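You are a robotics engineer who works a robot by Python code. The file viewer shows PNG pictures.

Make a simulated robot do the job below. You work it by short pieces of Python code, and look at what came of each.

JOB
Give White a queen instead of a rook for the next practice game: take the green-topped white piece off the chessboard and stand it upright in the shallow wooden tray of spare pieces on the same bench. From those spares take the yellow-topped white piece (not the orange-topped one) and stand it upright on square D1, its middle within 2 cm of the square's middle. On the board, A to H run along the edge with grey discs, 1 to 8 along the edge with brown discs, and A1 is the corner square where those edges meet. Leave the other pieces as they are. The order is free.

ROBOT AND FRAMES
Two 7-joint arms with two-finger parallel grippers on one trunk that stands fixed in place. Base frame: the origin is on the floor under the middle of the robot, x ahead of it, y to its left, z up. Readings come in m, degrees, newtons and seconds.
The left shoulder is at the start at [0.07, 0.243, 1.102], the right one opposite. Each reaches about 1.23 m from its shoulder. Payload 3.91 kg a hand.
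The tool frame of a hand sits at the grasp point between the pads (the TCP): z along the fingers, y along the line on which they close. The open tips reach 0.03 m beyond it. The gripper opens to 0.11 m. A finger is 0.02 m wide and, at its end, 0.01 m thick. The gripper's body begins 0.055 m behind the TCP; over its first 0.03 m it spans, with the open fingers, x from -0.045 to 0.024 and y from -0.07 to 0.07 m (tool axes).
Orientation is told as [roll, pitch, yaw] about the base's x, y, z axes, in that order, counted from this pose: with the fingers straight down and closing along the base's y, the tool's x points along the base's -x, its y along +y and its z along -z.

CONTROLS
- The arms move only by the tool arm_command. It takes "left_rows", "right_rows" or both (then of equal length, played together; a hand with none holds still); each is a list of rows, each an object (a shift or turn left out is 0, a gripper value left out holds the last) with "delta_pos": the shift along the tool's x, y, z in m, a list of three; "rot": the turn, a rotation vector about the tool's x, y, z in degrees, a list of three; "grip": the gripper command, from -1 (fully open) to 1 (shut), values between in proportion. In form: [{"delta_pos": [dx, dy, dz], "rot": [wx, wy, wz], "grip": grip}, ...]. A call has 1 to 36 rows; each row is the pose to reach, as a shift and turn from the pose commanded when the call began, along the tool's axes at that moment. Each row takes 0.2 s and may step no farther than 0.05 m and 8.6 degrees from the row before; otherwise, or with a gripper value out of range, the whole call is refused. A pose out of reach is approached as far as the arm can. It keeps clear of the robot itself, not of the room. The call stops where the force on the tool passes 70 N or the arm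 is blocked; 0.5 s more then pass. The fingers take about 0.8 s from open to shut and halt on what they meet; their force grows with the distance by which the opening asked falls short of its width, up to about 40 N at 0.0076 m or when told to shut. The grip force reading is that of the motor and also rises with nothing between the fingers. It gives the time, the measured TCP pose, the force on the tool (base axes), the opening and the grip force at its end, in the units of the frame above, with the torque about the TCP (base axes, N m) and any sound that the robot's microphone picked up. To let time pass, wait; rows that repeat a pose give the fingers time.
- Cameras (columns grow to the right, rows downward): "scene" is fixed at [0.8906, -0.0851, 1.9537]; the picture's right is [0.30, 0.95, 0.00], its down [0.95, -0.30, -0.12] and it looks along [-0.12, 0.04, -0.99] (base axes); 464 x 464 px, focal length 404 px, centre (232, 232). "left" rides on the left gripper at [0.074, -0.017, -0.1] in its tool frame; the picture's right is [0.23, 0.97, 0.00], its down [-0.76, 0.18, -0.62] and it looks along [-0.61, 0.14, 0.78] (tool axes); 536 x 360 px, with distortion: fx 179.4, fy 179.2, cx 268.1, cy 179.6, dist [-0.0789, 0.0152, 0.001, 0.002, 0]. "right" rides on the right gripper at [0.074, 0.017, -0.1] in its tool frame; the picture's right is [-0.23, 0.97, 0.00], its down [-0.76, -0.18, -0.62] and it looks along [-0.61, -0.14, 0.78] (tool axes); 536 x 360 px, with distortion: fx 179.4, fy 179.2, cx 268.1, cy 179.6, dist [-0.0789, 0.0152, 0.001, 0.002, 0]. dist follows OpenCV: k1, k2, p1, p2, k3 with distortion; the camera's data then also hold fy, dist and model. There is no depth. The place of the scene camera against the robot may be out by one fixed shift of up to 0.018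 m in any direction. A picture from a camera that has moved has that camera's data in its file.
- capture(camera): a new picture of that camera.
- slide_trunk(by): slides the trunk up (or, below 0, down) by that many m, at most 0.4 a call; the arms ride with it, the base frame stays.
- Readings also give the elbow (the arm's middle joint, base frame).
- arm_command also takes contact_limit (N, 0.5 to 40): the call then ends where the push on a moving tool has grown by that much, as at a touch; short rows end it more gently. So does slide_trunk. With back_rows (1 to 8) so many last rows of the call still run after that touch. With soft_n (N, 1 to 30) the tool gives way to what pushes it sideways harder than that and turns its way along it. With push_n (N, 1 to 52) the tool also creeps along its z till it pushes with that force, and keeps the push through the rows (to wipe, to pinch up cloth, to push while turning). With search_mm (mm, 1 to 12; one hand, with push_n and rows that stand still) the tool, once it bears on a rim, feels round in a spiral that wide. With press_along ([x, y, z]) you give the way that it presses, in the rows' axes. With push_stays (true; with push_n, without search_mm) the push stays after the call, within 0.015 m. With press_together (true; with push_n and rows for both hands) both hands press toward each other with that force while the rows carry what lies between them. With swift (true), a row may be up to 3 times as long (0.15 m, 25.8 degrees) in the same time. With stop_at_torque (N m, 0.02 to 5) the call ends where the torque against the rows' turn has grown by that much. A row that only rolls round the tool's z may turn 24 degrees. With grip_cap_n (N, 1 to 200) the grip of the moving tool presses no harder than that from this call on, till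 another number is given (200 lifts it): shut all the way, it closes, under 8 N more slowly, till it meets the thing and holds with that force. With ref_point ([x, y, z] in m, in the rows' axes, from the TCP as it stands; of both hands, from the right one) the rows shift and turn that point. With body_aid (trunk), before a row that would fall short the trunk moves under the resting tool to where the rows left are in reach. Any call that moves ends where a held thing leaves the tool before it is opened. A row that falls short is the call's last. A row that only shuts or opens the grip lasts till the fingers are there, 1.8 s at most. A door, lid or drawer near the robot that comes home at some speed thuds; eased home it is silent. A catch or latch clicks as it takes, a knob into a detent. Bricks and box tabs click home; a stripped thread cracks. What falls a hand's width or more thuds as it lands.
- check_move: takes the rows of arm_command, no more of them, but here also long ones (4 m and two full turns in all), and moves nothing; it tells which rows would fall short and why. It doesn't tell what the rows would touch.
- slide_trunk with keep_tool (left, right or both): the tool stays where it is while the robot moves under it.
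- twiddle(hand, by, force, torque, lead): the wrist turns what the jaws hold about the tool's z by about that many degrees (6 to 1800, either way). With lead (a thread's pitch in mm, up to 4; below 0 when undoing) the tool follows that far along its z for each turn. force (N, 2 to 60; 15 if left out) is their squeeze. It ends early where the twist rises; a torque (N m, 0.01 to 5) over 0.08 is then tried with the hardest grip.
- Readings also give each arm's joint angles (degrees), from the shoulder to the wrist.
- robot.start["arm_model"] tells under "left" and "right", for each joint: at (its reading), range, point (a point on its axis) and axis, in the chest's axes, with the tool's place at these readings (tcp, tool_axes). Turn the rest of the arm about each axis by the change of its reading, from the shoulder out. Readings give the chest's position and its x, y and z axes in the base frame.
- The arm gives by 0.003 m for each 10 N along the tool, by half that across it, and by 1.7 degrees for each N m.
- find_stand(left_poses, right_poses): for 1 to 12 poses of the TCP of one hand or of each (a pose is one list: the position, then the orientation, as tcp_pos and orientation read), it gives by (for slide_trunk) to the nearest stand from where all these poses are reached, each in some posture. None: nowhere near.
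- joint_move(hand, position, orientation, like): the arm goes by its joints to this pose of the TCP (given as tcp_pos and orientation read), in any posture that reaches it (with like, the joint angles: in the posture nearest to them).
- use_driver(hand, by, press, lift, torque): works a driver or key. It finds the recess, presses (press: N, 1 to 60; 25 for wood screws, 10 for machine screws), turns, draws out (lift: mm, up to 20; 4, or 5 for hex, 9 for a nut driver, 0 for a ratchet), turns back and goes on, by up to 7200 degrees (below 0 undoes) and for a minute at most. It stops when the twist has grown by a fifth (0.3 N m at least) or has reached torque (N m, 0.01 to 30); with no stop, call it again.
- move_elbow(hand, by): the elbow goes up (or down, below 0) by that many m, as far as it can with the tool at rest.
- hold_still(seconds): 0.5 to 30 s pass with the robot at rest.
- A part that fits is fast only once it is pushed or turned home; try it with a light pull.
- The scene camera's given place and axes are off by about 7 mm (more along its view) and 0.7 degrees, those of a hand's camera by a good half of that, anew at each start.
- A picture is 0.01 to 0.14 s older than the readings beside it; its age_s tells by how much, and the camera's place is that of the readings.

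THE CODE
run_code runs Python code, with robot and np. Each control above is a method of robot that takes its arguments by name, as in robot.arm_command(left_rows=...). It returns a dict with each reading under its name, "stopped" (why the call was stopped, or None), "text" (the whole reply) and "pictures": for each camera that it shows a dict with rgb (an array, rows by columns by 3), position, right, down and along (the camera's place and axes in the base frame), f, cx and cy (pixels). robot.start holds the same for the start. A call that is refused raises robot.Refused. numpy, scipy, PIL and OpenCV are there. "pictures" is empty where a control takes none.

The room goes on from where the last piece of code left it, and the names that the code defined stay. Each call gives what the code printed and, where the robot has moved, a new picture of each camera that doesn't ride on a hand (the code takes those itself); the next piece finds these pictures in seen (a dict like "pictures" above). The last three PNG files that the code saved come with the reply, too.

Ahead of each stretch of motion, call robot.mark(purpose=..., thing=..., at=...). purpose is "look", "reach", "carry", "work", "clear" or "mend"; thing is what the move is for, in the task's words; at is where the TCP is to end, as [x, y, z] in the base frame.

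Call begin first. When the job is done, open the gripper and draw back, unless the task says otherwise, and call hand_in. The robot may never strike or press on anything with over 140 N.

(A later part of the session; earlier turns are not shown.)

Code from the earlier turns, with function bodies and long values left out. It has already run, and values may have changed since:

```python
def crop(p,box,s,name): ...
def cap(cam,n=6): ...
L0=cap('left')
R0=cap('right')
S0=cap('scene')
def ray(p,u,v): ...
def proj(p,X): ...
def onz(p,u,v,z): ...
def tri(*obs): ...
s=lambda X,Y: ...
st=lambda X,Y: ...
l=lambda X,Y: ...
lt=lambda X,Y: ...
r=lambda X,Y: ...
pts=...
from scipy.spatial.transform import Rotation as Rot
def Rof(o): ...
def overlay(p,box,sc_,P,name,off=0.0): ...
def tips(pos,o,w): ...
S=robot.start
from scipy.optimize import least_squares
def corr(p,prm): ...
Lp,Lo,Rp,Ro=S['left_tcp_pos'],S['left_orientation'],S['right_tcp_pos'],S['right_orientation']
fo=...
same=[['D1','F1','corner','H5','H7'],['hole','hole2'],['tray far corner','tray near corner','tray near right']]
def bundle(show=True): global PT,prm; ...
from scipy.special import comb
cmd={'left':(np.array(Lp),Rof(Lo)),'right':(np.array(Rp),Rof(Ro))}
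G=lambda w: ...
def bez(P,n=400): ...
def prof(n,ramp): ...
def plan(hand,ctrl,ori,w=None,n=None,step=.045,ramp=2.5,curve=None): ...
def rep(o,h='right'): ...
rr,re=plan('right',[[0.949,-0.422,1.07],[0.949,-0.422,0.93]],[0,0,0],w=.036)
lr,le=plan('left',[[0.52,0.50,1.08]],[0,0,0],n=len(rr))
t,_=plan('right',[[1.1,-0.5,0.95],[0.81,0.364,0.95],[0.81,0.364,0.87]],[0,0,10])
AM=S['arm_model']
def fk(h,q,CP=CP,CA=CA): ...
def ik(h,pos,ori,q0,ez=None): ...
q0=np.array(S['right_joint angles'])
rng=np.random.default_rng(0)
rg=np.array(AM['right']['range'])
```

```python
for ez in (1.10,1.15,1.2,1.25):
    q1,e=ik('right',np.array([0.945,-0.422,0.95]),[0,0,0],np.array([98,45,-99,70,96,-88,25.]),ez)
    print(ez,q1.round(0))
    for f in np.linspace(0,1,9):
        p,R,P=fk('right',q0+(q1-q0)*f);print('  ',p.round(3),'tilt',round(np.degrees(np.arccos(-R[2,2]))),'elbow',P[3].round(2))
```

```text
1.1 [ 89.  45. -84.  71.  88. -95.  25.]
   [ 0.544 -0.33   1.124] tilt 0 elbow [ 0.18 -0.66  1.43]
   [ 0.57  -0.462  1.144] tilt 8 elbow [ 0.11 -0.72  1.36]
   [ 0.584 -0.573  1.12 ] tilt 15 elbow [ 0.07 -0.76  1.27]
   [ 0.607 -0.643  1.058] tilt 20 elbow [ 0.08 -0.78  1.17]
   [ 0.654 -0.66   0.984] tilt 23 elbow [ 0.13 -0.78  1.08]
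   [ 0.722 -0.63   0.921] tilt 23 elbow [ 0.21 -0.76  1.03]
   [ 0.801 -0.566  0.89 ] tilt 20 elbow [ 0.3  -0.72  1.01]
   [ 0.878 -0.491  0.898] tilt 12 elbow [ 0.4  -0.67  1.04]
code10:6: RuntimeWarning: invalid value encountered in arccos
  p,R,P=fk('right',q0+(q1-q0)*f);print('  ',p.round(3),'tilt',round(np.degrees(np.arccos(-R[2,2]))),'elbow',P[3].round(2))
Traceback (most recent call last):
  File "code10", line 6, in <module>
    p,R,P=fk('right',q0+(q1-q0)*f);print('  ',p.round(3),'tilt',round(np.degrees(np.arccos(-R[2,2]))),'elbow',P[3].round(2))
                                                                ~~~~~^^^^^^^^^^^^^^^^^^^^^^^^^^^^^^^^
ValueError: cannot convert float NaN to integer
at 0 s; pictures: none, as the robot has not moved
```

```python
for tgt in([0.92,-0.42,1.02],[0.85,-0.39,1.03]):
  for ez in (1.15,1.25,1.32):
    q1,e=ik('right',np.array(tgt),[0,0,0],np.array([98,45,-99,70,96,-88,25.]),ez)
    Ps=np.array([fk('right',q0+(q1-q0)*f)[0] for f in np.linspace(0,1,21)])
    d=(Ps[-1]-Ps[0]);d/=np.linalg.norm(d);dev=np.linalg.norm(np.cross(Ps-Ps[0],d),axis=1).max()
    print(tgt,ez,q1.round(0),'dev',dev.round(3),'minz',Ps[Ps[:,2].argmin()].round(3),'miny',Ps[Ps[:,1].argmin()].round(3))
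Sc=corr(S0,prm);Rc=corr(R0,prm)
print('bottle base',onz(Sc,33,381,.80));print([onz(Sc,18.5,388,z).round(3) for z in(.88,.92,.96)])
print('can',tri((Sc,5,299),(Rc,333/2,368/2)))
print('monitor lower edge',[onz(Sc,285,398,z).round(3) for z in(.85,.9,.95)])
print('box',onz(Sc,366,343,.814),[onz(Sc,378,346,z).round(3) for z in(.88,.92,.96)])
crop(S0,(0,270,90,410),7,'a.png')
```

```text
[0.92, -0.42, 1.02] 1.15 [ 97.  47. -90.  74.  93. -97.  27.] dev 0.293 minz [ 0.787 -0.549  0.936] miny [ 0.62  -0.644  1.03 ]
[0.92, -0.42, 1.02] 1.25 [ 114.   44. -118.   74.  109.  -84.   25.] dev 0.274 minz [ 0.771 -0.503  0.899] miny [ 0.606 -0.615  1.012]
[0.92, -0.42, 1.02] 1.32 [ 123.   39. -138.   74.  122.  -75.   20.] dev 0.258 minz [ 0.778 -0.43   0.864] miny [ 0.592 -0.589  1.008]
[0.85, -0.39, 1.03] 1.15 [ 98.  52. -88.  88.  94. -98.  36.] dev 0.266 minz [ 0.735 -0.515  0.967] miny [ 0.593 -0.606  1.044]
[0.85, -0.39, 1.03] 1.25 [ 116.   50. -116.   88.  107.  -85.   33.] dev 0.252 minz [ 0.724 -0.48   0.941] miny [ 0.582 -0.586  1.033]
[0.85, -0.39, 1.03] 1.32 [ 126.   45. -133.   88.  116.  -77.   30.] dev 0.238 minz [ 0.734 -0.418  0.918] miny [ 0.571 -0.567  1.033]
bottle base [ 0.96245544 -0.67591903  0.8       ]
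[array([ 0.962, -0.673,  0.88 ]), array([ 0.959, -0.651,  0.92 ]), array([ 0.956, -0.629,  0.96 ])]
can (array([ 0.7295, -0.6811,  0.8313]), [0.0011, 0.0011])
monitor lower edge [array([ 1.198, -0.042,  0.85 ]), array([ 1.184, -0.044,  0.9  ]), array([ 1.169, -0.046,  0.95 ])]
box [1.14063752 0.21400586 0.814     ] [array([1.142, 0.223, 0.88 ]), array([1.132, 0.211, 0.92 ]), array([1.122, 0.2  , 0.96 ])]
at 0 s; pictures: a.png
```

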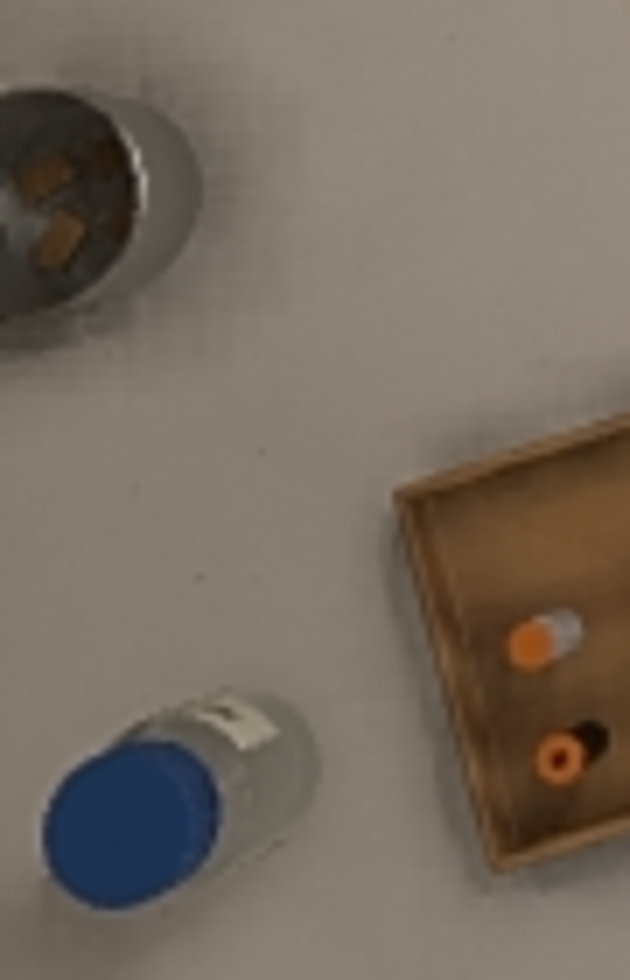

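```python
tgt=[0.90,-0.415,1.01]
q1,e=ik('right',np.array(tgt),[0,0,0],np.array([98,45,-99,70,96,-88,25.]),1.15);print(q1)
robot.mark(purpose='reach',thing='yellow-topped white piece',at=tgt)
try:
    o=robot.joint_move(hand='right',position=tgt,orientation=[0,0,0],like=q1.tolist());print(o['text'])
    R1=cap('right');R1['cam']='r';crop(R1,(0,0,536,360),2,'a.png')
except robot.Refused as e: print('refused',e)
```

```text
[ 97.41222217  49.20597436 -91.01582454  78.67679598  93.8616787
 -95.46717117  29.59247963]
time_s: 8.5
left_tcp_pos: [0.5946, 0.2398, 1.0787]
left_orientation: [0.1, 0.1, 0.0]
left_force: [0.3, 0.3, 0.1]
left_moment: [0.0, -0.01, 0.05]
left_grip_width: 0.1098
left_grasp_force: 0.0
left_joint angles: [82.6, 54.6, -58.7, 125.6, 101.3, -112.8, 72.1]
left_elbow: [0.4068, 0.666, 1.0769]
right_tcp_pos: [0.8993, -0.4159, 1.0098]
right_orientation: [0.1, 0.1, 0.0]
right_force: [0.5, 0.3, -0.1]
right_moment: [-0.03, -0.02, 0.03]
right_grip_width: 0.1101
right_grasp_force: 0.2
right_joint angles: [97.8, 50.1, -90.2, 80.3, 93.8, -96.0, 30.4]
right_elbow: [0.4422, -0.6347, 1.1503]
trunk travel left (down, up): [-0.547, 0.393]
chest position: [0.0112, -0.0003, 1.0984]
chest axes: [[1.0, 0.0, -0.0096], [0.0, 1.0, 0.0004], [0.0096, -0.0004, 1.0]]
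at 9 s; pictures: scene, a.png
```

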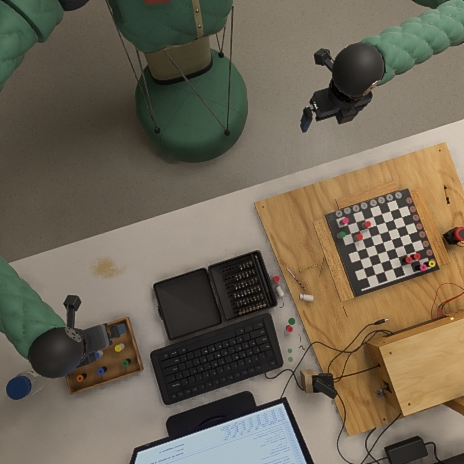

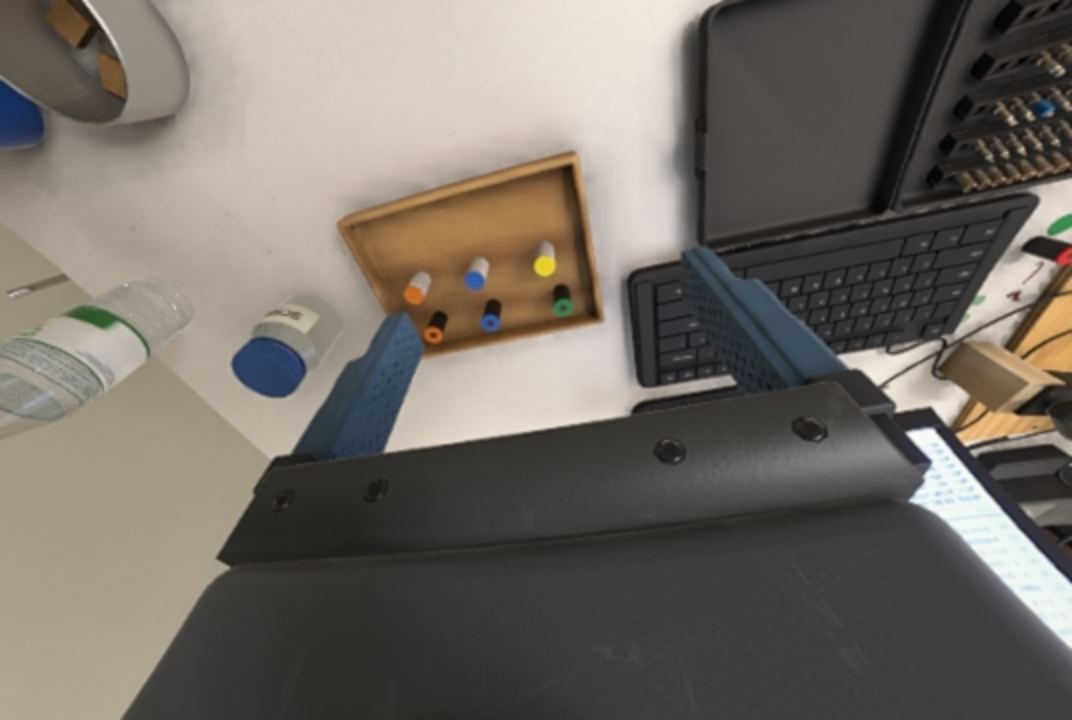

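```python
crop(R1,(160,70,310,185),7,'a.png')
S1=cap('scene');S1['cam']='s'
print({k:v for k,v in R1.items() if k!='rgb'})
R=Rof(o['right_orientation']); print(R.T@(R1['position']-o['right_tcp_pos']), R.T@R1['right'],R.T@R1['down'],R.T@R1['along'])
```

```text
{'position': array([ 0.8262, -0.3982,  1.1088]), 'right': array([0.2267, 0.9739, 0.0012]), 'down': array([ 0.7627, -0.1783,  0.6218]), 'along': array([ 0.6058, -0.14  , -0.7832]), 'f': 179.4, 'cx': 268.1, 'cy': 179.6, 'fy': 179.2, 'dist': array([-0.0789,  0.0152,  0.001 ,  0.002 ,  0.    ]), 'model': 'radial', 'age_s': 0.051, 'cam': 'r'}
[ 0.07327268  0.01787254 -0.09884122] [-2.26697560e-01  9.73901302e-01  1.04113613e-04] [-0.76161359 -0.17721216 -0.62344046] [-0.60716602 -0.14136488  0.78189595]
at 9 s; pictures: a.png
```

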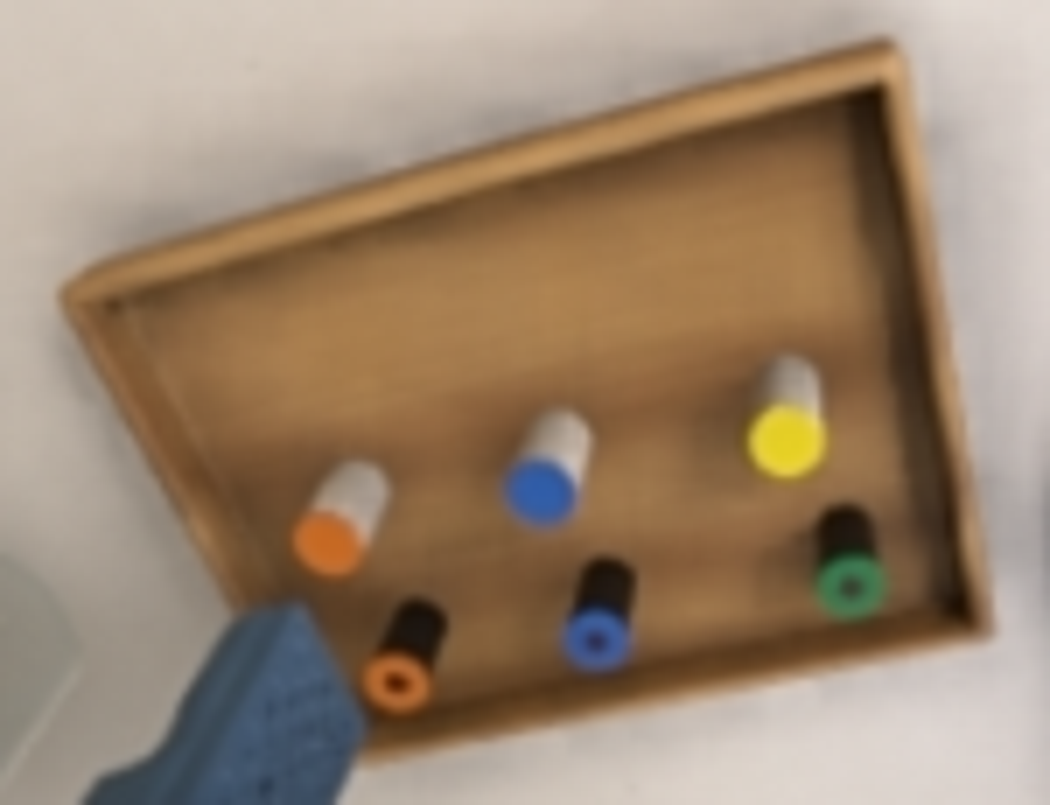

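```python
MT={'r':np.array([.074,.017,-.1]),'l':np.array([.074,-.017,-.1])}
def fix(p,tp,to):
    p['raw']=p.get('raw',p['position']); p['position']=np.array(tp)+Rof(to)@MT[p['cam']]; p['tp']=np.array(tp);p['to']=to
fix(R0,Rp,Ro);fix(L0,Lp,Lo);fix(R1,o['right_tcp_pos'],o['right_orientation'])
r1=lambda X,Y:(R1,160+X/7-.5,70+Y/7-.5)
def add(k,*ob): pts[k]=tuple(pts.get(k,()))+ob
add('yellow top',r1(787,440));add('tray green',r1(851,586));add('tray far corner',r1(994,633));add('tray near corner',r1(905,50));add('tray near right',r1(57,297))
add('blue w',st(461,454),r1(541,492));add('orange w',st(277,515),r1(329,543));add('blue b',st(501,598),r1(596,640));add('orange b',st(315,661),r1(397,682))
add('yellow base',st(691,371),r1(789,385))
bundle()
Rc=corr(R1,prm);z=PT['yellow top'][2];print('cap dia',np.linalg.norm(onz(Rc,*r1(749,440)[1:],z)-onz(Rc,*r1(825,440)[1:],z)))
z=PT['yellow base'][2];print('body dia',np.linalg.norm(onz(Rc,*r1(759,385)[1:],z)-onz(Rc,*r1(820,385)[1:],z)))
```

```text
cost 19.020826669246162 81
[-0.0021 -0.0036  0.0171  0.0112 -0.0004  0.0045 -0.0018  0.0022  0.0039
 -0.0006 -0.0012 -0.0003  0.      0.003   0.0012 -0.0054 -0.0097  0.0053
 -0.0041  0.0008]
green top [0.8437 0.2406 0.8543] [0.0017 0.0013 0.0031] [0.2, 0.2, 0.2]
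pink top [0.8109 0.2598 0.8577] [0.0017 0.0013 0.0031] [0.4, 0.4, 0.1]
red G3 [0.8651 0.2827 0.8521] [0.0018 0.0014 0.0032] [0.1, 0.1, 0.0]
red E2 [0.8384 0.3172 0.8513] [0.002  0.0015 0.0037] [0.2, 0.2]
D1 [0.8099 0.3625 0.8223] [0.002  0.0016 0.0032] [0.1, 0.1]
F1 [0.8101 0.3115 0.8224] [0.0019 0.0014 0.0032] [0.1, 0.1]
corner [0.7762 0.2235 0.822 ] [0.0016 0.0012 0.0031] [0.3, 0.3, 0.5]
H5 [0.9121 0.2602 0.8225] [0.002  0.0014 0.0032] [0.4, 0.2, 0.6]
green base [0.844  0.2408 0.8254] [0.0032 0.0031 0.0048] [0.2, 0.0, 0.1]
tray green [ 0.9901 -0.4165  0.8354] [0.0015 0.001  0.0033] [0.1, 0.3, 0.1]
yellow top [ 0.9473 -0.4231  0.8382] [0.0013 0.001  0.0033] [0.2, 0.4, 0.2]
tray far corner [ 1.0226 -0.3823  0.8206] [0.0015 0.001  0.0031] [1.0, 0.9, 0.0]
tray near corner [ 0.8762 -0.3815  0.8201] [0.0011 0.0008 0.003 ] [0.1, 0.4, 0.9, 0.2]
hole [0.6996 0.0657 0.8137] [0.0013 0.0011 0.0028] [0.2, 0.2, 0.1]
hole2 [0.6993 0.6045 0.8137] [0.0021 0.0027 0.003 ] [0.2, 0.1]
stain [ 0.7245 -0.4108  0.7996] [0.0037 0.0037 0.0093] [0.2, 0.3]
tray near right [ 0.8769 -0.582   0.8203] [0.0014 0.0015 0.0031] [0.0, 1.0, 0.4]
H7 [0.9633 0.2597 0.8224] [0.0021 0.0016 0.0032] [0.1, 0.2]
blue w [ 0.9466 -0.4835  0.8367] [0.002  0.0017 0.0054] [0.1, 0.1]
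orange w [ 0.9469 -0.5397  0.8363] [0.002  0.0024 0.0054] [0.1, 0.0]
blue b [ 0.9896 -0.4835  0.8371] [0.0021 0.0015 0.0045] [0.1, 0.1]
orange b [ 0.99   -0.5401  0.8361] [0.0021 0.002  0.0047] [0.0, 0.0]
yellow base [ 0.9463 -0.422   0.807 ] [0.0018 0.0011 0.0052] [0.1, 0.1]
cap dia 0.017548296385232084
body dia 0.015274336810444896
at 9 s; pictures: none, as the robot has not moved
```

```python
cmd['right']=(np.array(tgt),Rof([0,0,0]))
t,_=plan('right',[[0.9,0,1.0],[0.81,0.363,0.97],[0.81,0.363,0.86]],[0,0,10])
print(len(t),robot.check_move(right_rows=t)['text'])
qq,e=ik('right',np.array([0.81,0.363,0.93]),[0,0,10],np.array([97,-15,-109,55,107,-77,57.]),1.15);p,R,P=fk('right',qq)
seg=np.linspace(P[3],P[5],50);print(qq.round(),P[3],P[5],np.linalg.norm(seg[:,:2]-[.594,.24],axis=1).min(),np.linalg.norm(seg[:,:2]-[.605,.165],axis=1).min())
```

```text
21 every row is in reach
[ 96. -13. -98.  55. 100. -86.  58.] [ 0.58778436 -0.0845751   1.15005575] [0.80997217 0.36296602 1.12002249] 0.13878199886604214 0.0956188312628042
at 9 s; pictures: scene
```

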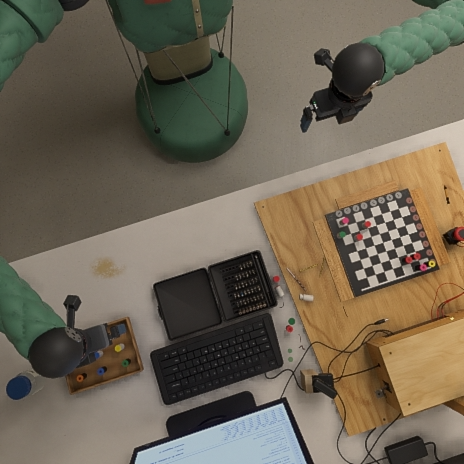

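```python
def go(ctrl,ori,w=None,n=None,step=.045,ramp=2.5,left=None,curve=None,**kw):
    rows,end=plan('right',ctrl,ori,w,n,step,ramp,curve); a={'right_rows':rows}
    if left is not None:
        lrows,lend=left; a['left_rows']=lrows+[lrows[-1]]*(len(rows)-len(lrows))
    o=robot.arm_command(**a,**kw)
    cmd['right']=end if o['stopped'] is None else (np.array(o['right_tcp_pos']),Rof(o['right_orientation']))
    if left is not None: cmd['left']=lend
    rep(o); return o
def snap(o):
    p=cap('right');p['cam']='r';fix(p,o['right_tcp_pos'],o['right_orientation']);p['w']=o['right_grip_width'];return p
tg=[0.947,-0.423,0.885]
robot.mark(purpose='reach',thing='yellow-topped white piece',at=tg)
o=go([[0.947,-0.423,0.95],tg],[0,0,0],w=.036,step=.035,ramp=2)
R2=snap(o);overlay(corr(R2,prm),(200,60,350,220),6,tips(R2['tp'],R2['to'],R2['w'])+[PT['yellow top'],PT['yellow base'],PT['tray green']],'a.png',.5)
crop(R2,(0,0,536,360),2,'b.png')
```

```text
{'stopped': None, 'time_s': 10.2, 'right_tcp_pos': [0.9455, -0.4252, 0.8841], 'right_orientation': [0.1, 0.2, 0.0], 'right_force': [0.7, -0.6, 0.1], 'right_moment': [0.0, 0.0, -0.03], 'right_grip_width': 0.0358, 'right_grasp_force': 0.0, 'right_joint angles': [89.7, 46.4, -91.4, 72.2, 90.3, -87.9, 25.8], 'right_elbow': [0.4713, -0.6098, 1.0986], "right joints allow a turn about the tool's z of": [140.0, -190.0], 'chest position': [0.0114, -0.0011, 1.1001]}
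at 10 s; pictures: scene, a.png, b.png
```

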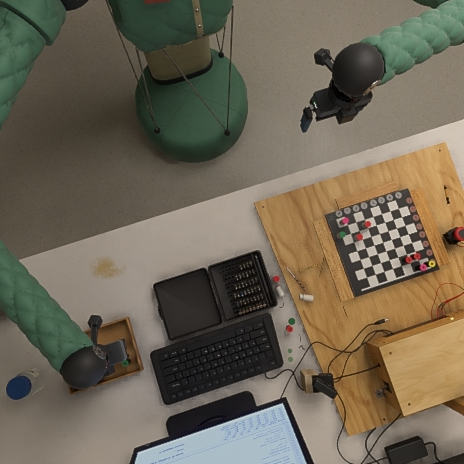

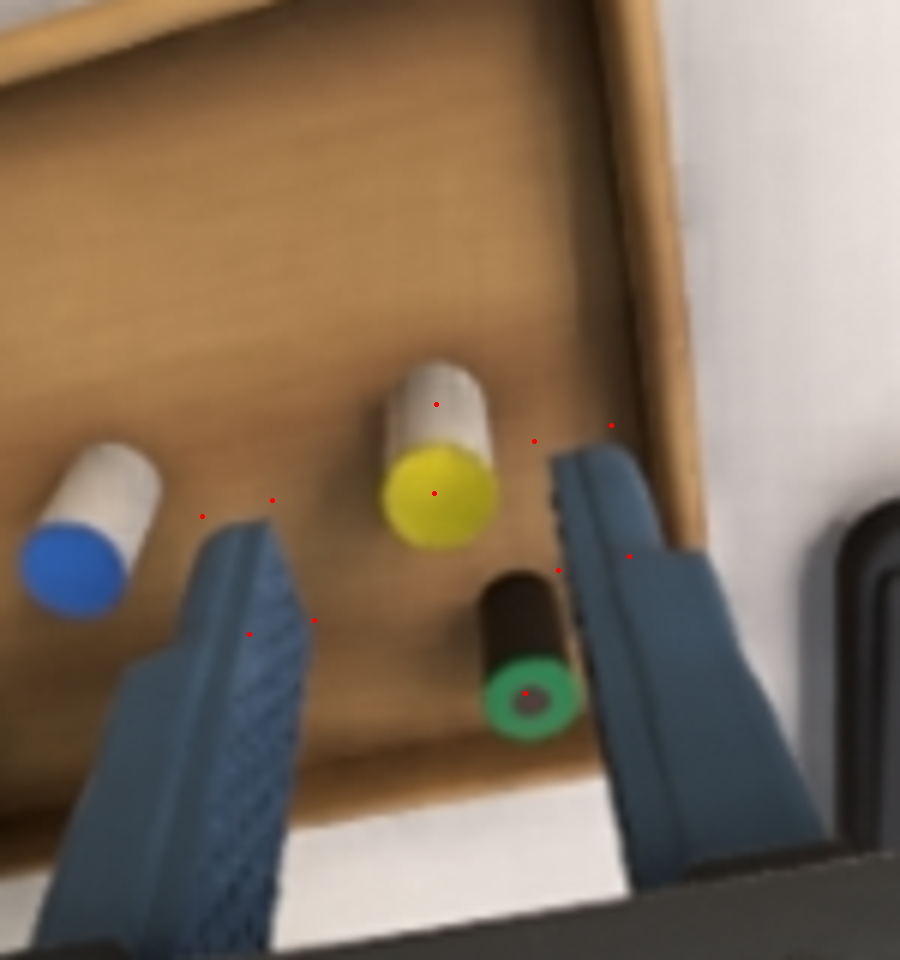

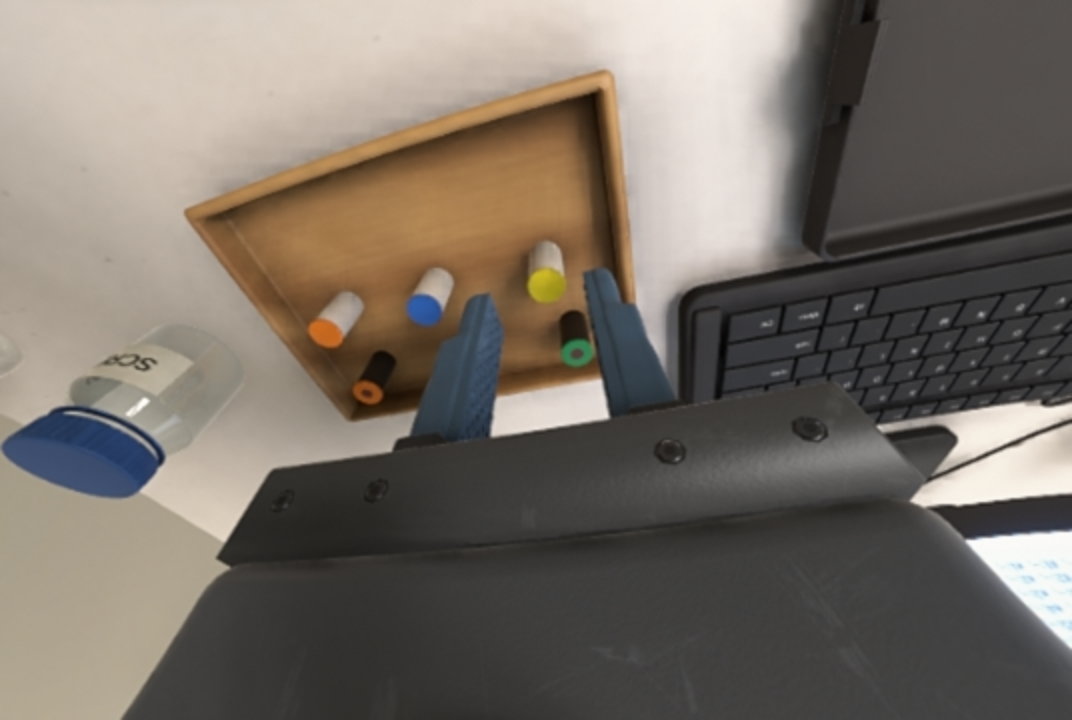

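```python
r2=lambda X,Y:(R2,200+X/6-.5,60+Y/6-.5)
h2=lambda X,Y:(R2,X/2-.5,Y/2-.5)
print(R2['raw']-R2['position'])
add('yellow top',r2(440,496));add('tray green',r2(531,699));add('blue w',r2(74,570));add('yellow base',r2(439,407));add('orange w',h2(325.5,332.5));add('orange b',h2(368,392))
add('tray near corner',h2(612,72));add('tray near right',h2(183,212))
for X,Y,sg,xs in[(268,520,-1,1),(313,632,-1,-1),(550,457,1,1)]: fo.append((*r2(X,Y),R2['tp'],R2['to'],R2['w'],sg,xs,0,1.))
bundle()
Rc=corr(R2,prm);z=PT['yellow top'][2];print('cap dia',np.linalg.norm(onz(Rc,*r2(382,496)[1:],z)-onz(Rc,*r2(498,496)[1:],z)))
z=PT['yellow base'][2];print('body dia',np.linalg.norm(onz(Rc,*r2(392,407)[1:],z)-onz(Rc,*r2(487,407)[1:],z)))
```

```text
[-0.00024962  0.00097456  0.00081278]
cost 23.531869901983928 103
[-0.0021 -0.0045  0.0166  0.0104 -0.      0.0038 -0.0017  0.002   0.0036
 -0.0032 -0.0012 -0.     -0.0007  0.0029  0.0012 -0.0065 -0.0073  0.0063
 -0.0044  0.0007]
green top [0.8436 0.2407 0.8561] [0.0016 0.0012 0.0029] [0.2, 0.2, 0.1]
pink top [0.8107 0.2599 0.8596] [0.0016 0.0012 0.0028] [0.4, 0.4, 0.2]
red G3 [0.8648 0.2828 0.8542] [0.0018 0.0013 0.0029] [0.1, 0.1, 0.0]
red E2 [0.8383 0.3171 0.853 ] [0.002  0.0014 0.0034] [0.2, 0.2]
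D1 [0.8098 0.3623 0.8242] [0.0019 0.0015 0.0029] [0.1, 0.1]
F1 [0.81   0.3114 0.8243] [0.0019 0.0014 0.0029] [0.0, 0.1]
corner [0.7761 0.2235 0.8239] [0.0015 0.0011 0.0028] [0.3, 0.3, 0.5]
H5 [0.9119 0.2603 0.8245] [0.0019 0.0013 0.0028] [0.4, 0.3, 0.6]
green base [0.8438 0.2409 0.8273] [0.0032 0.0031 0.0046] [0.3, 0.1, 0.2]
tray green [ 0.9904 -0.4161  0.8366] [0.0012 0.0006 0.0027] [0.2, 0.3, 0.3, 0.2]
yellow top [ 0.9476 -0.4227  0.8391] [0.001  0.0005 0.0027] [0.2, 0.4, 0.4, 0.1]
tray far corner [ 1.0228 -0.3822  0.8212] [0.0013 0.0009 0.0026] [1.2, 0.9, 0.0]
tray near corner [ 0.8766 -0.3815  0.8206] [0.0007 0.0005 0.0025] [0.2, 0.4, 0.8, 0.4, 0.1]
hole [0.6999 0.0661 0.8149] [0.0012 0.0009 0.0027] [0.1, 0.1, 0.1]
hole2 [0.6995 0.6042 0.815 ] [0.002  0.0026 0.0028] [0.1, 0.1]
stain [ 0.7249 -0.4104  0.8002] [0.0037 0.0036 0.0091] [0.3, 0.3]
tray near right [ 0.8764 -0.5812  0.8209] [0.0009 0.0012 0.0025] [0.4, 1.1, 0.8, 0.4]
H7 [0.9631 0.2599 0.8244] [0.002  0.0015 0.0029] [0.2, 0.3]
blue w [ 0.9476 -0.4833  0.8359] [0.0016 0.0014 0.0038] [0.3, 0.3, 0.3]
orange w [ 0.9475 -0.54    0.8351] [0.0013 0.0017 0.0031] [0.1, 0.1, 0.0]
blue b [ 0.9901 -0.4835  0.8368] [0.0019 0.0014 0.0043] [0.1, 0.1]
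orange b [ 0.991  -0.5401  0.8352] [0.0015 0.0015 0.003 ] [0.1, 0.2, 0.2]
yellow base [ 0.9468 -0.4218  0.8072] [0.0016 0.0006 0.0044] [0.2, 0.1, 0.1]
cap dia 0.01735258209204074
body dia 0.016416652023704004
at 10 s; pictures: none, as the robot has not moved
```

```python
cmd['right']=(np.array([0.9455,-0.4248,0.8844]),Rof([0.05,0.15,0]))
tg=[0.9475,-0.4226,0.842]
robot.mark(purpose='reach',thing='yellow-topped white piece',at=tg)
o=go([[0.9475,-0.4226,0.87],tg],[0,0,0],w=.032,n=5,ramp=2)
R3=snap(o);print(R3['raw']-R3['position']);overlay(corr(R3,prm),(200,80,350,230),6,[PT['yellow top'],PT['yellow base'],PT['tray green']],'a.png',.5)
```

```text
{'stopped': None, 'time_s': 11.4, 'right_tcp_pos': [0.948, -0.4207, 0.8409], 'right_orientation': [0.1, -0.2, 0.1], 'right_force': [0.6, -0.3, 0.2], 'right_moment': [0.01, 0.05, 0.01], 'right_grip_width': 0.0319, 'right_grasp_force': 0.1, 'right_joint angles': [86.8, 45.7, -91.2, 71.5, 88.7, -85.3, 25.7], 'right_elbow': [0.469, -0.6031, 1.0798], "right joints allow a turn about the tool's z of": [140.0, -190.0], 'chest position': [0.0115, -0.0011, 1.1001]}
[0.00047797 0.00100435 0.0021294 ]
at 11 s; pictures: scene, a.png
```

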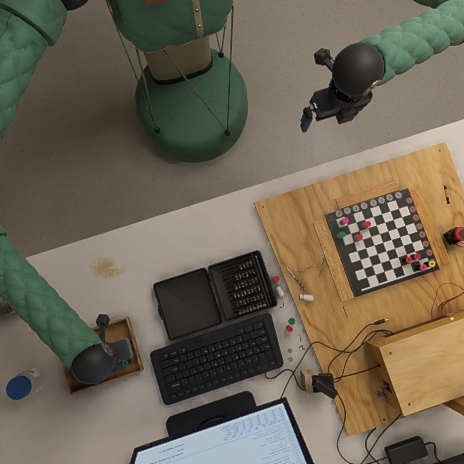

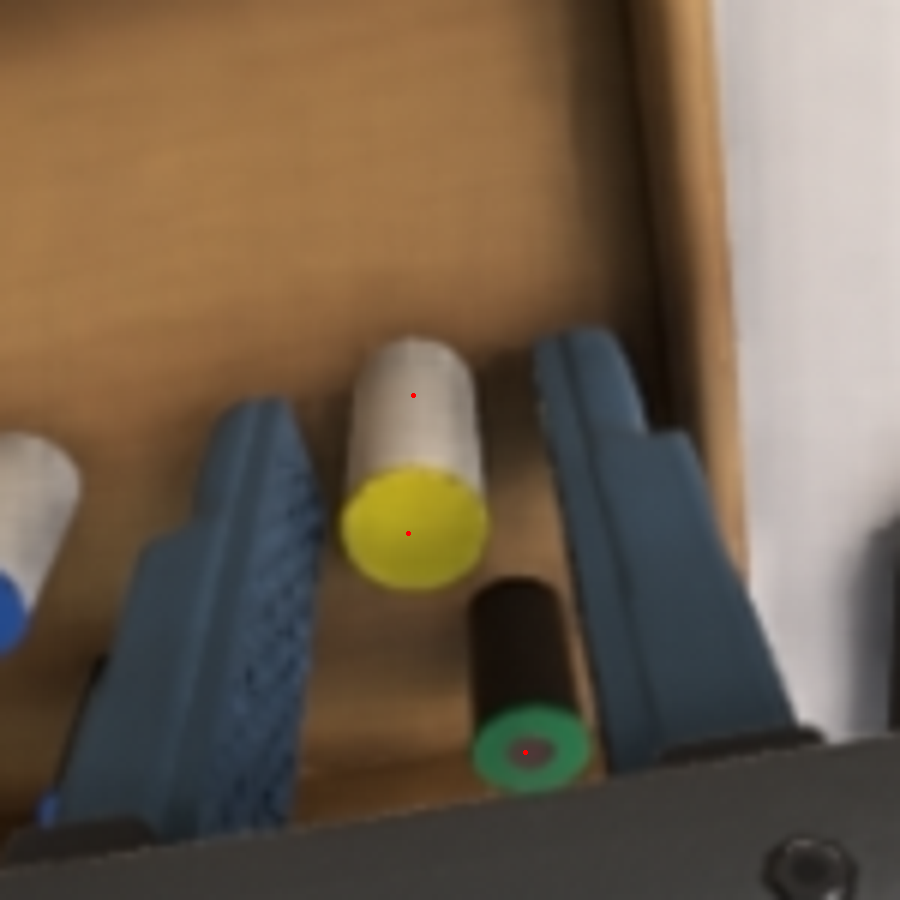

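```python
r3=lambda X,Y:(R3,200+X/6-.5,80+Y/6-.5)
add('yellow top',r3(415,527));add('tray green',r3(531,750));add('yellow base',r3(416,394))
o=robot.arm_command(right_rows=[{'grip':1}],grip_cap_n=15);rep(o)
R4=snap(o);crop(R4,(200,80,350,230),6,'a.png')
```

```text
{'stopped': None, 'time_s': 13.3, 'right_tcp_pos': [0.9477, -0.4203, 0.8405], 'right_orientation': [0.0, -0.2, 0.1], 'right_force': [-0.7, -0.8, 0.0], 'right_mean force': [-0.21, -0.35, -0.05], 'right_moment': [0.0, 0.0, -0.03], 'right_grip_width': 0.016, 'right_grasp_force': 12.0, 'right_joint angles': [88.2, 45.7, -93.1, 71.6, 89.8, -84.8, 25.8], 'right_elbow': [0.4694, -0.6048, 1.0821], "right joints allow a turn about the tool's z of": [140.0, -190.0], 'chest position': [0.0113, -0.0007, 1.0968]}
at 13 s; pictures: scene, a.png
```

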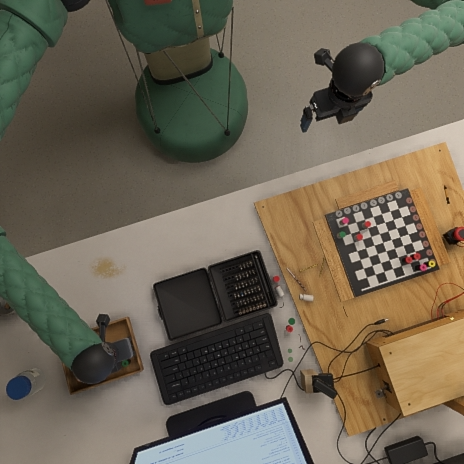

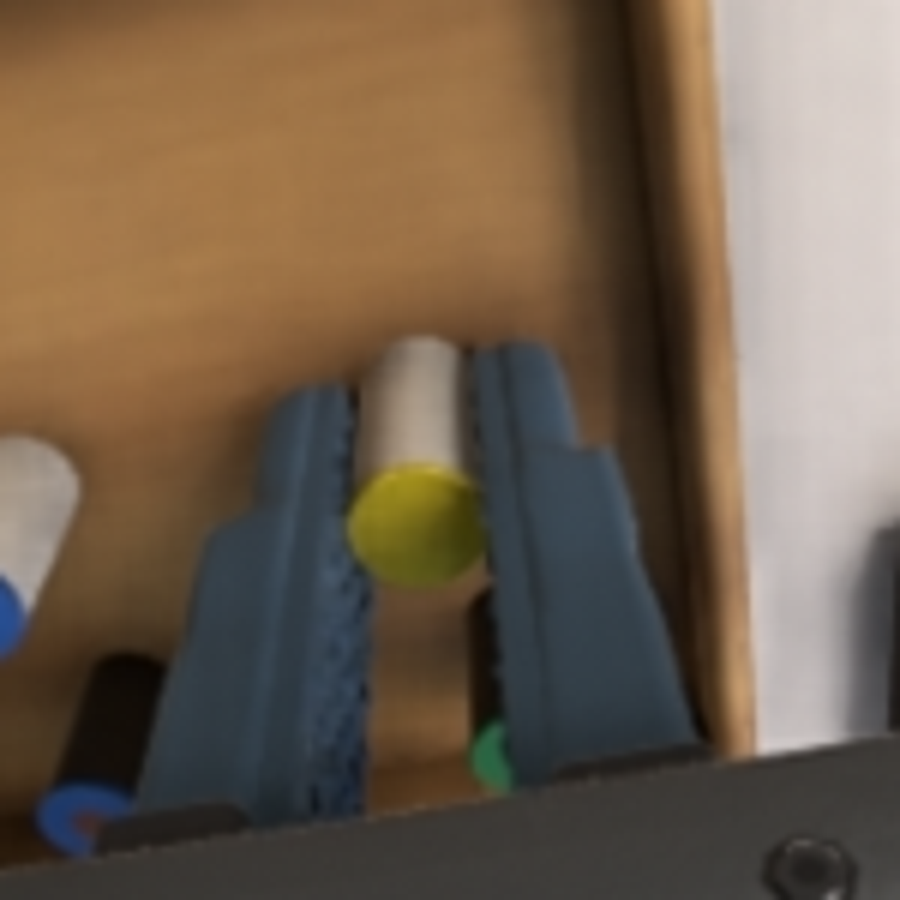

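```python
cmd['right']=(np.array([0.9476,-0.4218,0.8413]),Rof([0,-0.05,0.05]))
tg=[0.810,0.362,0.892]
ctrl=[[0.9476,-0.4218,0.93],[0.9476,-0.4218,1.0],[0.81,0.362,1.03],[0.81,0.362,0.98],tg]
rows,_=plan('right',ctrl,[0,0,0],step=.048,ramp=3)
lf=plan('left',[[0.53,0.40,1.08]],[0,0.1,0],n=9)
C=bez([cmd['right'][0]]+ctrl);print(len(rows),C[::33].round(3))
ck=robot.check_move(right_rows=rows,left_rows=lf[0]+[lf[0][-1]]*(len(rows)-9))['text'];print(ck)
if 'every row is in reach' in ck:
    robot.mark(purpose='carry',thing='yellow-topped white piece',at=tg)
    o=go(ctrl,[0,0,0],step=.048,ramp=3,left=lf);rep(o,'left')
    R5=snap(o);print(R5['raw']-R5['position']);crop(R5,(0,0,536,360),2,'a.png');crop(R5,(130,90,390,240),4,'b.png')
    L5=cap('left');L5['cam']='l';fix(L5,o['left_tcp_pos'],o['left_orientation']);crop(L5,(180,160,300,230),8,'c.png')
```

```text
22 [[ 0.948 -0.422  0.841]
 [ 0.947 -0.418  0.877]
 [ 0.943 -0.395  0.909]
 [ 0.934 -0.342  0.936]
 [ 0.919 -0.26   0.959]
 [ 0.901 -0.154  0.976]
 [ 0.88  -0.035  0.987]
 [ 0.859  0.084  0.99 ]
 [ 0.84   0.192  0.986]
 [ 0.825  0.276  0.974]
 [ 0.815  0.331  0.955]
 [ 0.811  0.357  0.928]
 [ 0.81   0.362  0.895]]
every row is in reach
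{'stopped': None, 'time_s': 19.0, 'right_tcp_pos': [0.8129, 0.3624, 0.8928], 'right_orientation': [-0.2, -0.2, -0.2], 'right_force': [-0.1, 0.3, -0.2], 'right_moment': [0.0, 0.01, 0.05], 'right_grip_width': 0.0159, 'right_grasp_force': 13.3, 'right_joint angles': [91.6, -11.7, -93.0, 57.7, 92.5, -87.7, 69.5], 'right_elbow': [0.5896, -0.0949, 1.1071], "right joints allow a turn about the tool's z of": [100.0, -240.0], 'chest position': [0.0091, 0.0064, 1.094]}
{'stopped': None, 'time_s': 19.0, 'left_tcp_pos': [0.5305, 0.4028, 1.0818], 'left_orientation': [0.0, 0.1, 0.0], 'left_force': [0.1, -0.3, -0.5], 'left_moment': [0.0, -0.02, 0.0], 'left_grip_width': 0.1098, 'left_grasp_force': 0.1, 'left_joint angles': [92.6, 77.3, -68.2, 130.0, 106.1, -108.0, 55.3], 'left_elbow': [0.2178, 0.7645, 1.1152], "left joints allow a turn about the tool's z of": [220.0, -110.0], 'chest position': [0.0091, 0.0064, 1.094]}
[-0.00021261  0.00099162 -0.00048113]
at 19 s; pictures: scene, a.png, b.png, c.png
```

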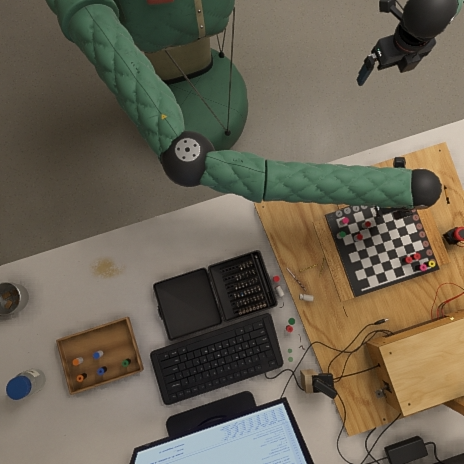

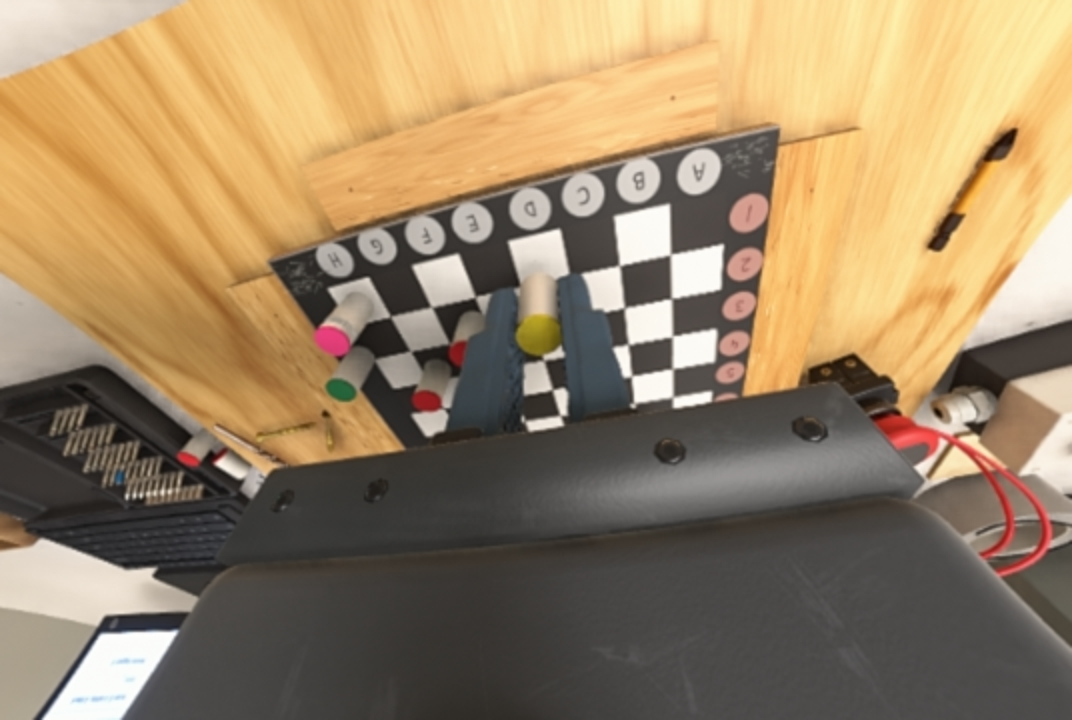

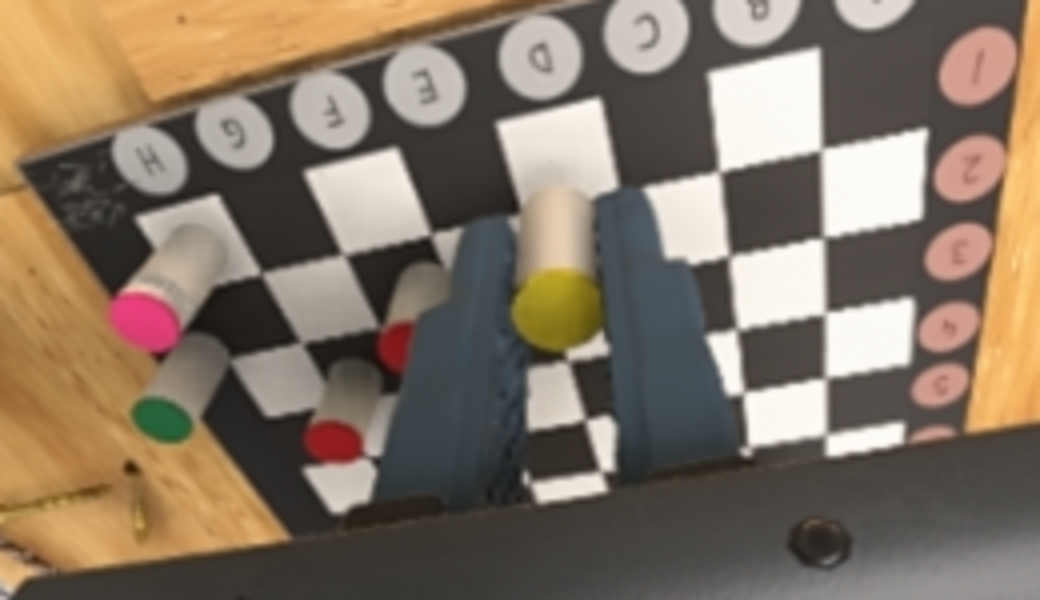

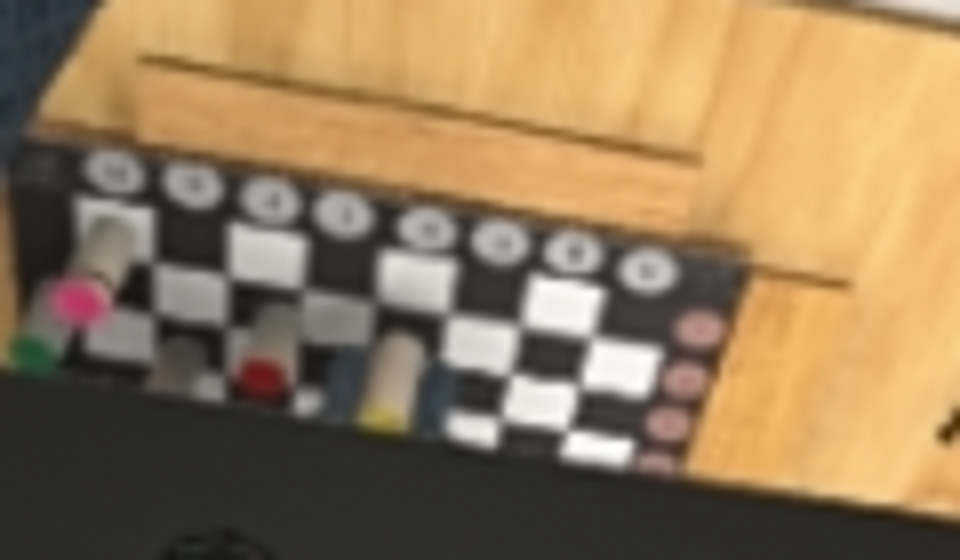

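```python
r5=lambda X,Y:(R5,130+X/4-.5,90+Y/4-.5)
l5=lambda X,Y:(L5,180+X/8-.5,160+Y/8-.5)
add('D1',r5(560,160),l5(416,282));add('F1',r5(370,203),l5(267,255));add('green top',r5(162,419),l5(34,353));add('pink top',r5(144,322),l5(80,302));add('red G3',r5(333,442));add('corner',r5(19,163));add('red E2',l5(262,378))
add('B1',s(580,215),l(755,333),r5(768,112),l5(564,306));same[0].append('B1')
add('A2',s(662,257),l(794,398),r5(874,188),l5(621,365));same[0].append('A2')
add('green base',r5(200,358))
bundle()
Rc=corr(R5,prm)
for k in('yellow top','yellow base'): print(k,Rof(R4['to']).T@(PT[k]-R4['tp']))
print('held top',onz(Rc,*r5(557,309)[1:],R5['tp'][2]+PT['yellow top'][2]-R4['tp'][2]),R5['tp'])
```

```text
cost 33.565188404790284 145
[-0.0041 -0.0038  0.0166  0.0108  0.0021  0.0057 -0.002   0.0016  0.0037
 -0.0053 -0.0013  0.0016 -0.0006  0.0029  0.0007 -0.0053 -0.0081  0.0079
 -0.0041  0.0009]
green top [0.8444 0.2415 0.8555] [0.0008 0.0007 0.0023] [0.0, 0.6, 0.1, 0.1, 0.5]
pink top [0.8117 0.2602 0.8598] [0.0007 0.0006 0.0023] [0.4, 0.7, 0.3, 0.1, 0.4]
red G3 [0.8654 0.2832 0.8536] [0.0008 0.0006 0.0023] [0.2, 0.3, 0.3, 0.2]
red E2 [0.8396 0.3175 0.8533] [0.0014 0.0009 0.0028] [0.3, 0.2, 0.5]
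D1 [0.8117 0.362  0.8247] [0.0008 0.0005 0.0024] [0.2, 0.5, 0.3, 0.5]
F1 [0.8112 0.3113 0.8247] [0.0008 0.0006 0.0024] [0.2, 0.2, 0.2, 0.4]
corner [0.7769 0.2242 0.8237] [0.0007 0.0007 0.0023] [0.2, 0.1, 0.5, 0.2]
H5 [0.9128 0.2602 0.8247] [0.0013 0.001  0.0024] [0.4, 0.3, 0.6]
green base [0.8448 0.2409 0.8276] [0.0018 0.0016 0.003 ] [0.2, 0.3, 0.3, 0.2]
tray green [ 0.9899 -0.4156  0.8368] [0.001  0.0005 0.0024] [0.0, 0.5, 0.5, 0.5, 0.5]
yellow top [ 0.947  -0.4222  0.839 ] [0.0009 0.0005 0.0024] [0.3, 0.3, 0.5, 0.6, 0.7]
tray far corner [ 1.0224 -0.3822  0.8212] [0.0012 0.0009 0.0024] [1.2, 1.0, 0.0]
tray near corner [ 0.8762 -0.3811  0.8206] [0.0007 0.0005 0.0024] [0.1, 0.3, 0.9, 0.4, 0.1]
hole [0.7001 0.0664 0.815 ] [0.001  0.0008 0.0025] [0.3, 0.2, 0.1]
hole2 [0.7009 0.6052 0.8149] [0.0013 0.0018 0.0026] [0.0, 0.1]
stain [ 0.7245 -0.4103  0.7994] [0.0036 0.0036 0.0091] [0.2, 0.2]
tray near right [ 0.8756 -0.5811  0.8209] [0.0008 0.0011 0.0024] [0.3, 1.0, 0.7, 0.3]
H7 [0.964  0.2598 0.8246] [0.0014 0.0013 0.0024] [0.2, 0.2]
blue w [ 0.9469 -0.483   0.8363] [0.0015 0.0014 0.0037] [0.3, 0.4, 0.3]
orange w [ 0.9467 -0.5397  0.8355] [0.0012 0.0016 0.0031] [0.1, 0.1, 0.0]
blue b [ 0.9894 -0.4834  0.8369] [0.0018 0.0014 0.0042] [0.1, 0.1]
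orange b [ 0.9901 -0.5399  0.8356] [0.0014 0.0014 0.0029] [0.1, 0.3, 0.2]
yellow base [ 0.9465 -0.4215  0.8071] [0.0014 0.0005 0.0035] [0.1, 0.2, 0.2, 0.2]
B1 [0.8116 0.4132 0.8246] [0.0008 0.0006 0.0024] [0.1, 0.1, 0.2, 0.6]
A2 [0.8378 0.4386 0.8245] [0.0009 0.0006 0.0024] [0.2, 0.1, 0.1, 0.2]
yellow top [ 0.0006845  -0.00189762  0.00154282]
yellow base [ 0.00134097 -0.00123734  0.03337447]
held top [0.81055357 0.36154061 0.8912548 ] [0.8129 0.3624 0.8928]
at 19 s; pictures: none, as the robot has not moved
```

```python
def setdown(dxy,steps,lim=2.5):
    p0,R_=cmd['right'];z=np.cumsum(steps)/1000
    rv=Rot.from_matrix(R_.T@Rof([0,0,yaw])).as_rotvec(degrees=True)
    rows=[{'delta_pos':(R_.T@np.r_[np.array(dxy)*min(1,(i+1)/4),-zz]).tolist(),'rot':(rv*min(1,(i+1)/4)).tolist()} for i,zz in enumerate(z)]
    o=robot.arm_command(right_rows=rows,contact_limit=lim);rep(o)
    cmd['right']=(np.array(o['right_tcp_pos']),Rof(o['right_orientation']));return o
yaw=0
cmd['right']=(R5['tp'].copy(),Rof([-.1,-.1,-.1]))
robot.mark(purpose='carry',thing='yellow-topped white piece',at=[0.8135,0.3627,0.859])
o=setdown([0.0006,0.0003],[5,5,5,5,4,3,2,1.5,1.5,1.5,1.5,1.5,1.5,1.5])
R6=snap(o);crop(R6,(130,90,390,240),4,'b.png');L6=cap('left');crop(L6,(180,160,300,230),8,'c.png')
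```

```text
{'stopped': "stopped in row 12 (right hand): the force on the tool changed by as much as was asked; the commanded pose now lies on the row's line, as far along as the tool got", 'time_s': 21.8, 'right_tcp_pos': [0.8124, 0.3629, 0.8591], 'right_orientation': [-0.2, -0.1, -0.2], 'right_force': [0.2, -0.4, 0.0], 'right_moment': [0.0, -0.01, -0.06], 'right_grip_width': 0.0159, 'right_grasp_force': 12.4, 'right_joint angles': [89.4, -11.8, -93.6, 57.4, 90.9, -86.5, 69.4], 'right_elbow': [0.5913, -0.098, 1.0849], "right joints allow a turn about the tool's z of": [100.0, -240.0], 'chest position': [0.0091, 0.0065, 1.094]}
at 22 s; pictures: scene, b.png, c.png
```

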